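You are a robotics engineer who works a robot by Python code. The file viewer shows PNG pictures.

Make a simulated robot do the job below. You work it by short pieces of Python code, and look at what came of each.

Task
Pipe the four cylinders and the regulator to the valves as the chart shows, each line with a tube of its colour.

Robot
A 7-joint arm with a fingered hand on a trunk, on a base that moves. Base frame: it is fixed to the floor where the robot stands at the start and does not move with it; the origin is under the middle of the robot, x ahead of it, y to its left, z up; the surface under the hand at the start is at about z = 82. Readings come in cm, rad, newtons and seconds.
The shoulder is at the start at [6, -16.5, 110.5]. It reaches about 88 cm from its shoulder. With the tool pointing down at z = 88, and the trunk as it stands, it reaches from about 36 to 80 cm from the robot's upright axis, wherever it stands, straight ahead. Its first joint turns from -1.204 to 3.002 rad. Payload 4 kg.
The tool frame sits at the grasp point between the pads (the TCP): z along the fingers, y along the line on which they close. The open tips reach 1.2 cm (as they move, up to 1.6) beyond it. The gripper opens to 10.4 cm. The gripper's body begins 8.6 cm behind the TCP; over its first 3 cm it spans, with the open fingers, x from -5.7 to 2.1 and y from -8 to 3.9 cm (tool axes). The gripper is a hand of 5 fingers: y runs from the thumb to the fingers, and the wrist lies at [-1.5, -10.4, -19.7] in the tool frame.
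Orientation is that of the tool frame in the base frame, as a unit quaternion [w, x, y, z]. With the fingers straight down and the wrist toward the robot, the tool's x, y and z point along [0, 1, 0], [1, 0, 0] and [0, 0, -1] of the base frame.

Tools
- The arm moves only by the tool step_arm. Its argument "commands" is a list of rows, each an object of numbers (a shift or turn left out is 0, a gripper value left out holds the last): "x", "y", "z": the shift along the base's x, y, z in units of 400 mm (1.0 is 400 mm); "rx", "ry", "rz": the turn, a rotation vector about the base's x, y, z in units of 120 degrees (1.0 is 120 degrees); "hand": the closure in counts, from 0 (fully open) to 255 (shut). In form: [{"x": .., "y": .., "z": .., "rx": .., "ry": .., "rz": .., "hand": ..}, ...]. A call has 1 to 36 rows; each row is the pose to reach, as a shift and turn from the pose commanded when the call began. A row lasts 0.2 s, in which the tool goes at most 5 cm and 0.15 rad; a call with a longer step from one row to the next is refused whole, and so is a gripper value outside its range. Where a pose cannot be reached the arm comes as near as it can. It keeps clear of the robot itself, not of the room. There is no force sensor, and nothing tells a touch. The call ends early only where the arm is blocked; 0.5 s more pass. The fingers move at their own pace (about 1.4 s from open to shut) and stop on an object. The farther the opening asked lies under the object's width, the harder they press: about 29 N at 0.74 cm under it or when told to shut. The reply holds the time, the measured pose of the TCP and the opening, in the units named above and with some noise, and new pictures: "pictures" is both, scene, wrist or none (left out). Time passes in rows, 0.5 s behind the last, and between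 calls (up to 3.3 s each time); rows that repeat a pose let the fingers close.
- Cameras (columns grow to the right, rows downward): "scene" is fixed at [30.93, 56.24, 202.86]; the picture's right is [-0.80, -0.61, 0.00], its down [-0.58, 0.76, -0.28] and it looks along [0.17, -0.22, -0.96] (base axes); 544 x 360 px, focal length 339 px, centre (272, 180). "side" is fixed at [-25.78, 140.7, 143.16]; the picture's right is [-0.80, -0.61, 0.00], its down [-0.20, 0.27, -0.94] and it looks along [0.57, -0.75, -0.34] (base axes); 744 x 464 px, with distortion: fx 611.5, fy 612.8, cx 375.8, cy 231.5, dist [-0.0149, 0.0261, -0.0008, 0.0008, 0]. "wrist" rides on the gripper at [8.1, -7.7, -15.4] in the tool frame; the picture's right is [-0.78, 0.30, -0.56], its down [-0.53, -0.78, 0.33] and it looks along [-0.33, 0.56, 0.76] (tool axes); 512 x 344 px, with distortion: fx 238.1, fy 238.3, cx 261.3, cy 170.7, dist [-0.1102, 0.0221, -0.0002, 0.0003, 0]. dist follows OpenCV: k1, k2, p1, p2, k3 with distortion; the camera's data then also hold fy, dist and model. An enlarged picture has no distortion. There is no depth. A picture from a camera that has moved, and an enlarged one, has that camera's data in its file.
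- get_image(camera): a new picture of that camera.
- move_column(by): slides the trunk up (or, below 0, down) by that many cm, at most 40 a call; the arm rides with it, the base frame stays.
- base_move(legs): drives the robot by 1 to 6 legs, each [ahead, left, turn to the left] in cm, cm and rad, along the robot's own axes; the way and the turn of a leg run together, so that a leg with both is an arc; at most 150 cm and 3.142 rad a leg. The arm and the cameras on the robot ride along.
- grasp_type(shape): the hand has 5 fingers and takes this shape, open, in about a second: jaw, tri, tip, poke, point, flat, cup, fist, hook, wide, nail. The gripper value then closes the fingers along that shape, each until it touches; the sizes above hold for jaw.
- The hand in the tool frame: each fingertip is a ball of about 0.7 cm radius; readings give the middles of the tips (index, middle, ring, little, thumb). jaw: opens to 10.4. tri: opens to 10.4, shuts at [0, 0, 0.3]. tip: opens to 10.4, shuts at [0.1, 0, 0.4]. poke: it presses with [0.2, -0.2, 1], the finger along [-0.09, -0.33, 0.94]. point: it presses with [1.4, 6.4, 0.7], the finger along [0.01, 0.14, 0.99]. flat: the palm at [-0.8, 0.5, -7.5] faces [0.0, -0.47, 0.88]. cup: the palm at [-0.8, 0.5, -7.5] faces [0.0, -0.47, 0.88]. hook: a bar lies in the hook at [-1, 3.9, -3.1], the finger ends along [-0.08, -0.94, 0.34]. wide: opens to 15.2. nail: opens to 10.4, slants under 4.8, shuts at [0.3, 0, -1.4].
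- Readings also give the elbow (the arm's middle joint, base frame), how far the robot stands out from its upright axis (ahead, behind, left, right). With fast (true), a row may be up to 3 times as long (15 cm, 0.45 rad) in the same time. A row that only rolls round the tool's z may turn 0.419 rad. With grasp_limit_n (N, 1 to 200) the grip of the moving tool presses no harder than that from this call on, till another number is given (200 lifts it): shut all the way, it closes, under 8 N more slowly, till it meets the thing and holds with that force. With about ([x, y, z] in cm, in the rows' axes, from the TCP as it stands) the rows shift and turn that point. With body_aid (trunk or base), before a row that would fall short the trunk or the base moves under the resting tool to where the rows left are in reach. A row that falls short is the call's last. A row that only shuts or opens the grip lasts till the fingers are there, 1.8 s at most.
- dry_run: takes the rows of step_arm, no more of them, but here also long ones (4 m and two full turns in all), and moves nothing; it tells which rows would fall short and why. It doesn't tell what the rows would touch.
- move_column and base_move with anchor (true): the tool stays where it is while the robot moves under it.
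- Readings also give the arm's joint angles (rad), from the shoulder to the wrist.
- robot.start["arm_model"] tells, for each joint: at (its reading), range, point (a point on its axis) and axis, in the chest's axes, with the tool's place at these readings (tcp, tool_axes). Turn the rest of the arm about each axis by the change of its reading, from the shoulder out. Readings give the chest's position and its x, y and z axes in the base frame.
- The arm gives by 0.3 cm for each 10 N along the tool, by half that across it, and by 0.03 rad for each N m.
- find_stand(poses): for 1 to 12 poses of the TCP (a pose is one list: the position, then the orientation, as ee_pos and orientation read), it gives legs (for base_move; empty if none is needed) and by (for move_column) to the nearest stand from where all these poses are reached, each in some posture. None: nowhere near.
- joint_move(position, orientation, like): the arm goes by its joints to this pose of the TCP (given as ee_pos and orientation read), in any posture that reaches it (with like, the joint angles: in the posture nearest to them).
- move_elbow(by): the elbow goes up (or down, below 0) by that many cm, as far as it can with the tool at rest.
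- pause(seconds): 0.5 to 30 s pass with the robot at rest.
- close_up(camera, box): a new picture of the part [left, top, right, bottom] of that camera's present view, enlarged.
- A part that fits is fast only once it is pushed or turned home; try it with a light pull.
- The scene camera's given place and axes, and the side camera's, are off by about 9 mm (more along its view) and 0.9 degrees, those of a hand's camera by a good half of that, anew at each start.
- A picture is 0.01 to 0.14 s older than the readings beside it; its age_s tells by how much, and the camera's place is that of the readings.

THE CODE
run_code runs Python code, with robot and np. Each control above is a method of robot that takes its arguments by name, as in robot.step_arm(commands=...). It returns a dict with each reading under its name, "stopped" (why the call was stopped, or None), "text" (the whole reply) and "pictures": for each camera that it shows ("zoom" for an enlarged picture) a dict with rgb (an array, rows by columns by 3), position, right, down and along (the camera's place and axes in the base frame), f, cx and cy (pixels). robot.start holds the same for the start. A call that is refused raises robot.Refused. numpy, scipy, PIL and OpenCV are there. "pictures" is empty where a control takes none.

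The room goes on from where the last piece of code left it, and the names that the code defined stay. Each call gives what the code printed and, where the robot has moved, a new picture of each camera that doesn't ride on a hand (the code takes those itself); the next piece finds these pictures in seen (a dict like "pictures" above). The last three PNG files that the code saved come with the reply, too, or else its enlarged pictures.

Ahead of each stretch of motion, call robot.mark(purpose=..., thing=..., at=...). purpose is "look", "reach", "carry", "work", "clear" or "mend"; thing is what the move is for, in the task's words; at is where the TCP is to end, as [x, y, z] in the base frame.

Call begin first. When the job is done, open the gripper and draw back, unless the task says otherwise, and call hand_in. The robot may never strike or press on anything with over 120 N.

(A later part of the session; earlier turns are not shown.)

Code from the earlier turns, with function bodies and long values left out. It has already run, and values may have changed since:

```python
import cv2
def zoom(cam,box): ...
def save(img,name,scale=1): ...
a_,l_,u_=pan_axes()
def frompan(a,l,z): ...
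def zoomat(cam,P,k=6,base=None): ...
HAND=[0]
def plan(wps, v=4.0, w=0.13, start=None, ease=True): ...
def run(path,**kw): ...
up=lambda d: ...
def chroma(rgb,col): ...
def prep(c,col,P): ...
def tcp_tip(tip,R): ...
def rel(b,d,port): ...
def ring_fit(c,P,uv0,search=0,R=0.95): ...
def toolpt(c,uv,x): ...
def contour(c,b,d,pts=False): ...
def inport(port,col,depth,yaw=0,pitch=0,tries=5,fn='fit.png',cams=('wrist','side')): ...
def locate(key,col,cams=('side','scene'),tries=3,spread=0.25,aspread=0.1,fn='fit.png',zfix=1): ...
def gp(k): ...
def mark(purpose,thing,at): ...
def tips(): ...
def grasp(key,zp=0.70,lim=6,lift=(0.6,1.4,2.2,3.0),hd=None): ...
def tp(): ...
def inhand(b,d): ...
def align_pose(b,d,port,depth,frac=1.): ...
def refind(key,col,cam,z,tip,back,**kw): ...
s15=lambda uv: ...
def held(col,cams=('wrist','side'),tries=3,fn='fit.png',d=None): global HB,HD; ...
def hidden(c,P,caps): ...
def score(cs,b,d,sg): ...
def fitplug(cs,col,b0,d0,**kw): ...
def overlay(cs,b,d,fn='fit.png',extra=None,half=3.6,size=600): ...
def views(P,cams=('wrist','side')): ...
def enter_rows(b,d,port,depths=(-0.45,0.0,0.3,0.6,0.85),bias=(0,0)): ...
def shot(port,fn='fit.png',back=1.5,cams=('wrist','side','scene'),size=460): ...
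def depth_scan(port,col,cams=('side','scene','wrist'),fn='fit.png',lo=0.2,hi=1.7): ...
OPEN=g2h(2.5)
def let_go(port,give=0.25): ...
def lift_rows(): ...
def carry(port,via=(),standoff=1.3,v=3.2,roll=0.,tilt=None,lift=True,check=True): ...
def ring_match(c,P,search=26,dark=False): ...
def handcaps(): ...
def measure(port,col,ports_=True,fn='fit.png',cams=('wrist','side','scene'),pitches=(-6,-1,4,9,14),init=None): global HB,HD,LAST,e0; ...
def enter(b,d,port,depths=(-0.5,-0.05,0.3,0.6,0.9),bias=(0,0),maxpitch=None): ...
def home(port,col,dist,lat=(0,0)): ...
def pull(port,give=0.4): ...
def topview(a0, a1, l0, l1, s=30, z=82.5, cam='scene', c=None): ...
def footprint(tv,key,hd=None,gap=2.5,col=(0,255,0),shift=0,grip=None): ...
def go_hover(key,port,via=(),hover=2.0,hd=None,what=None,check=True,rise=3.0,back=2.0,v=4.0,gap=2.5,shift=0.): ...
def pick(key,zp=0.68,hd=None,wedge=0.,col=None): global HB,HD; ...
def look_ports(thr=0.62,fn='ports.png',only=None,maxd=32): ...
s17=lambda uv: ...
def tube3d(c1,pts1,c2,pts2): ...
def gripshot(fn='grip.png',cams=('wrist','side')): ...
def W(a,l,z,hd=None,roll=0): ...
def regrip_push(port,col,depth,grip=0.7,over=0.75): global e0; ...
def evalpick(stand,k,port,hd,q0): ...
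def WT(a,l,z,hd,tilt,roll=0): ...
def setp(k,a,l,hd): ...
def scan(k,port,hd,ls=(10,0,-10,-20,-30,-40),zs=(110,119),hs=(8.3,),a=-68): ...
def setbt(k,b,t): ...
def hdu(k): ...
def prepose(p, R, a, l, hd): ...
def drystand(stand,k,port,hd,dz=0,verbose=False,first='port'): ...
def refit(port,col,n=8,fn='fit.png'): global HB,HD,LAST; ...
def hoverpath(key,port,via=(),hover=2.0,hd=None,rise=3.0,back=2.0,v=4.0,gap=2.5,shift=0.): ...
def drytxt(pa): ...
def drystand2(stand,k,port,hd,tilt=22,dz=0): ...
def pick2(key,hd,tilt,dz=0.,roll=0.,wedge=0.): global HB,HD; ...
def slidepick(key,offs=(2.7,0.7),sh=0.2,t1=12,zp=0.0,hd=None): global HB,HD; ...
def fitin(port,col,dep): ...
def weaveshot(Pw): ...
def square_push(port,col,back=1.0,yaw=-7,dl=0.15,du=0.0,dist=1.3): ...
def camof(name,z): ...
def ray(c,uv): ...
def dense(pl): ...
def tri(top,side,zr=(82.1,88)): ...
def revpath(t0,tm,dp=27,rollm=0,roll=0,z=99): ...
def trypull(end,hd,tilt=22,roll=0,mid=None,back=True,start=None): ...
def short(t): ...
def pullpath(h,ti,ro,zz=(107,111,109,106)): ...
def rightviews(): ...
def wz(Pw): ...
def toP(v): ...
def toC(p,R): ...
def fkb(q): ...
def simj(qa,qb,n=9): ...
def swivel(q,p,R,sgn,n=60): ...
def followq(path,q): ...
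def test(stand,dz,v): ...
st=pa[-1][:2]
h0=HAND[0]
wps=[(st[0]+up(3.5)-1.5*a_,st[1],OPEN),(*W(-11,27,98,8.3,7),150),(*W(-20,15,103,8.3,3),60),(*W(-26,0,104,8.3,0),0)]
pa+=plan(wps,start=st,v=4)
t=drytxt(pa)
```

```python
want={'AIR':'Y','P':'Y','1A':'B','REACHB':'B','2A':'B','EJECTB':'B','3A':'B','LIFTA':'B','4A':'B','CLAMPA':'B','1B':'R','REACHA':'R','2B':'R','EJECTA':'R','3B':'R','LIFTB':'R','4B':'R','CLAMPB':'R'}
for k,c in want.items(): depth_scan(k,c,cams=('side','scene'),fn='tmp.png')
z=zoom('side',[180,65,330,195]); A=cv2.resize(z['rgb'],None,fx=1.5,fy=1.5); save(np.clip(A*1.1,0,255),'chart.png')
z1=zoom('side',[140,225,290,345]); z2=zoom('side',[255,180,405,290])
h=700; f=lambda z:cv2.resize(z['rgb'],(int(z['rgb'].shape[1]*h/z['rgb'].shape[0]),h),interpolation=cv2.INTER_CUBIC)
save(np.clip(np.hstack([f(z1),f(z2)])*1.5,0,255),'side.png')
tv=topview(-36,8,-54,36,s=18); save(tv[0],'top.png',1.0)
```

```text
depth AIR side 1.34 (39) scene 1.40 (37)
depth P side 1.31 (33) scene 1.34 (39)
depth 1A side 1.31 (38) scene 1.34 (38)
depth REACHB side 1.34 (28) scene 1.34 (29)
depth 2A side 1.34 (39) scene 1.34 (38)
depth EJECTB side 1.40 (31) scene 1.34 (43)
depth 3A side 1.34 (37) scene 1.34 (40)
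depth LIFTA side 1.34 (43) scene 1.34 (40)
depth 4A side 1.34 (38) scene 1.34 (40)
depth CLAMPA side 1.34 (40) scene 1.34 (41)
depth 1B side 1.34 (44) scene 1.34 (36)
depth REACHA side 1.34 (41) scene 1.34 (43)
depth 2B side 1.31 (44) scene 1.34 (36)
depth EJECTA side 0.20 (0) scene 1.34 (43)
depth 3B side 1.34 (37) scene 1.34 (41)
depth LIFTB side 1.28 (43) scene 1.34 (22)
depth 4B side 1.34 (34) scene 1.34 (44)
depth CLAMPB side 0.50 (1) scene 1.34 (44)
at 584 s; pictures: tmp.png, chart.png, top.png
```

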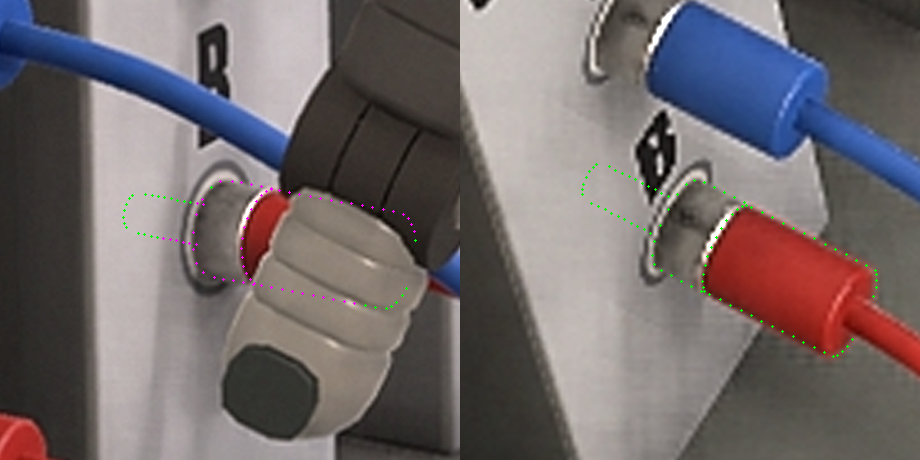

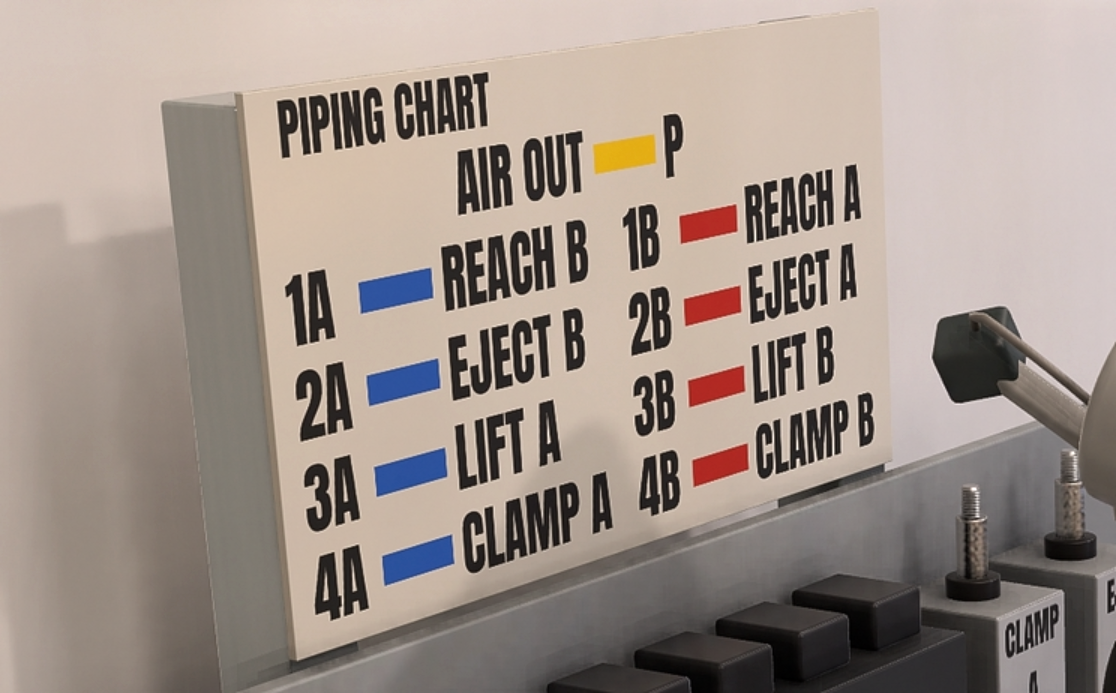

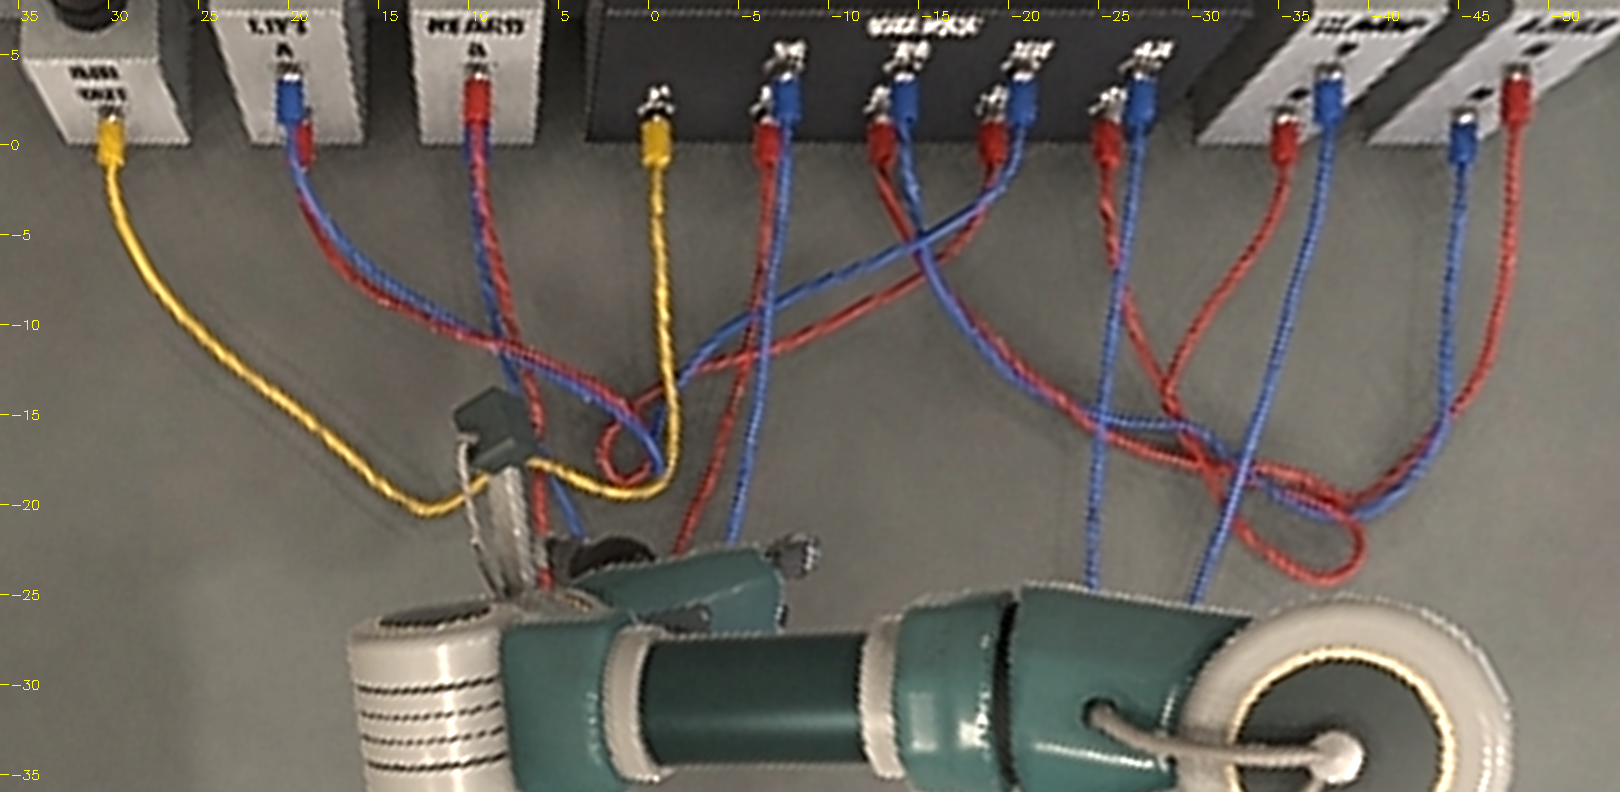

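```python
save(np.clip(np.hstack([f(z1),f(z2)])*1.5,0,255),'side.png')
za=zoomat('scene',frompan(-17,-33,84),k=7); save(np.clip(cv2.resize(za['rgb'],None,fx=2.4,fy=2.4,interpolation=cv2.INTER_CUBIC)*1.7,0,255),'z.png')
zb=zoomat('side',frompan(-17,-33,84),k=7); zc=zoomat('side',frompan(-15,1,84),k=5)
save(np.clip(np.vstack([cv2.resize(x['rgb'],None,fx=1.5,fy=1.5,interpolation=cv2.INTER_CUBIC) for x in (zb,zc)])*1.6,0,255),'z2.png')
```

```text
at 587 s; pictures: z.png, z2.png
```

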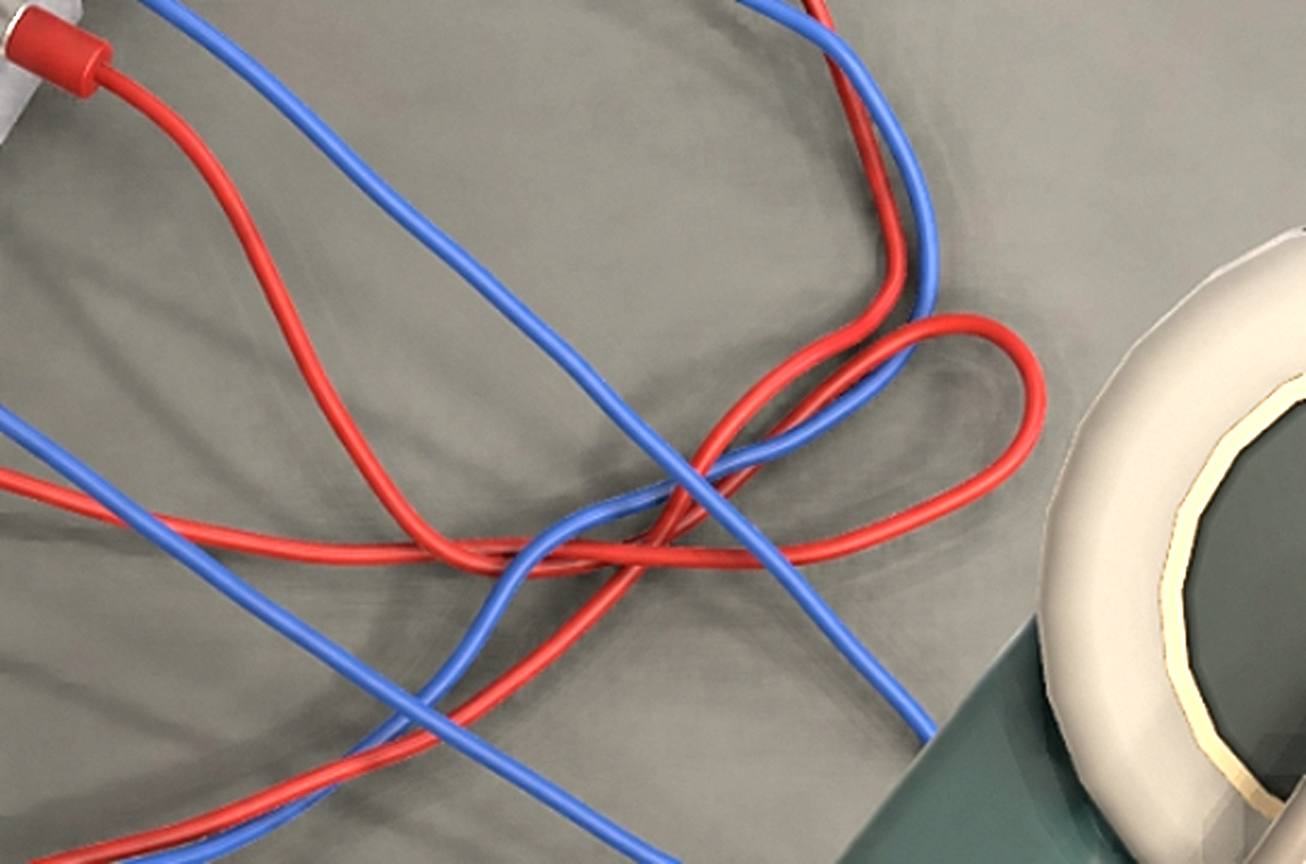

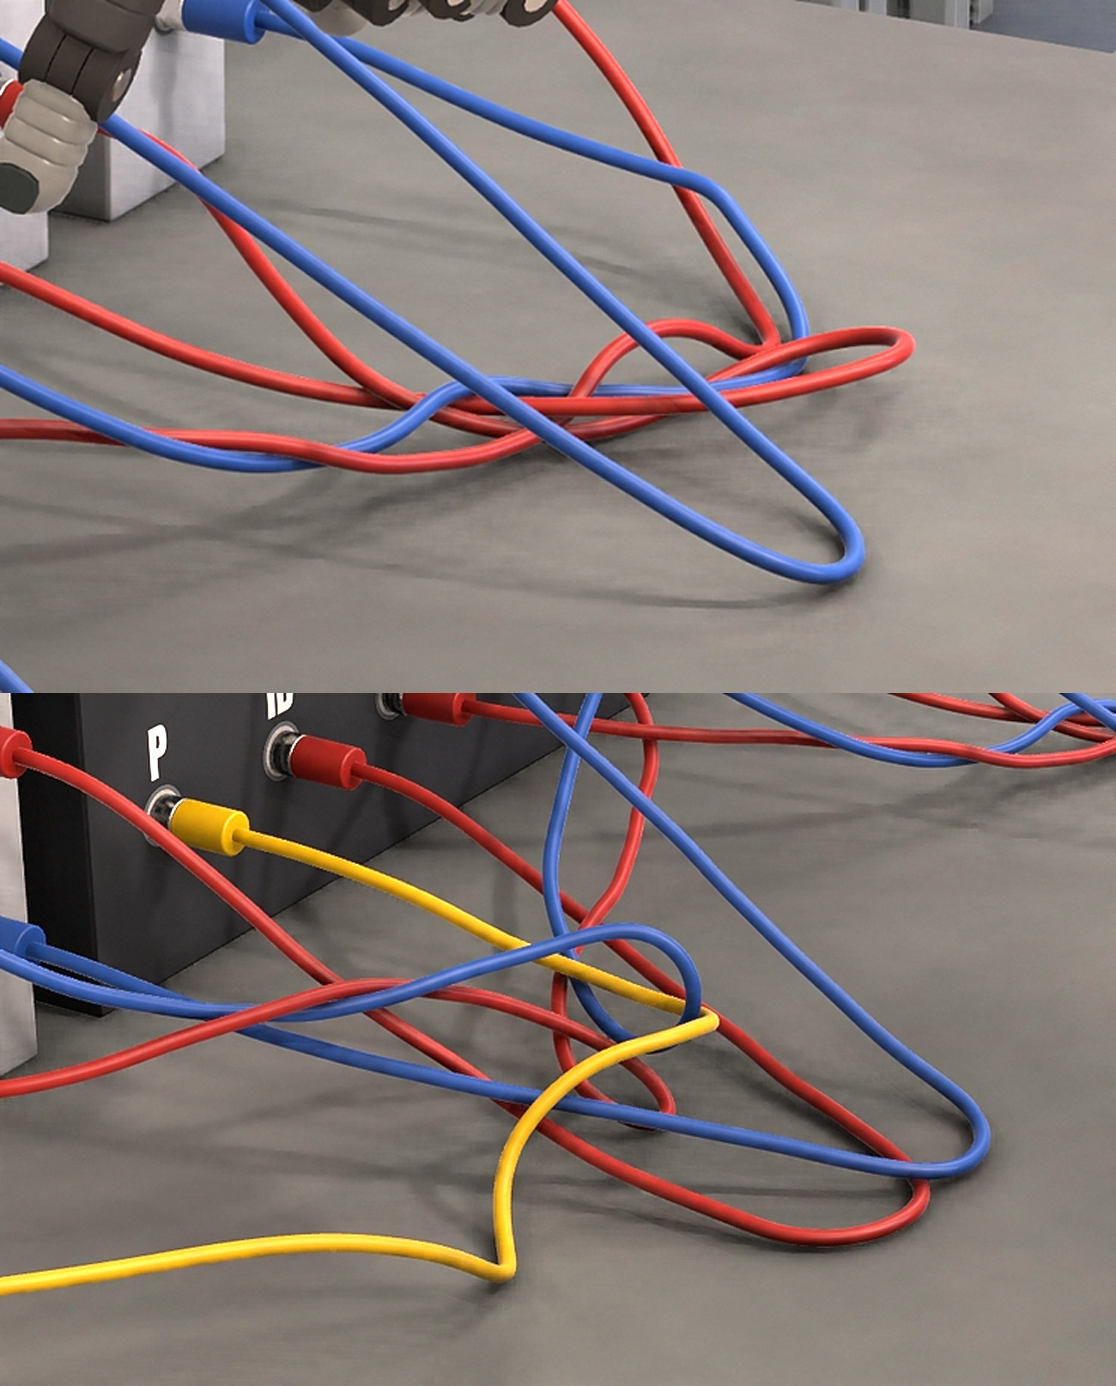

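Request:
hand_in()

```text
Handed in.
```

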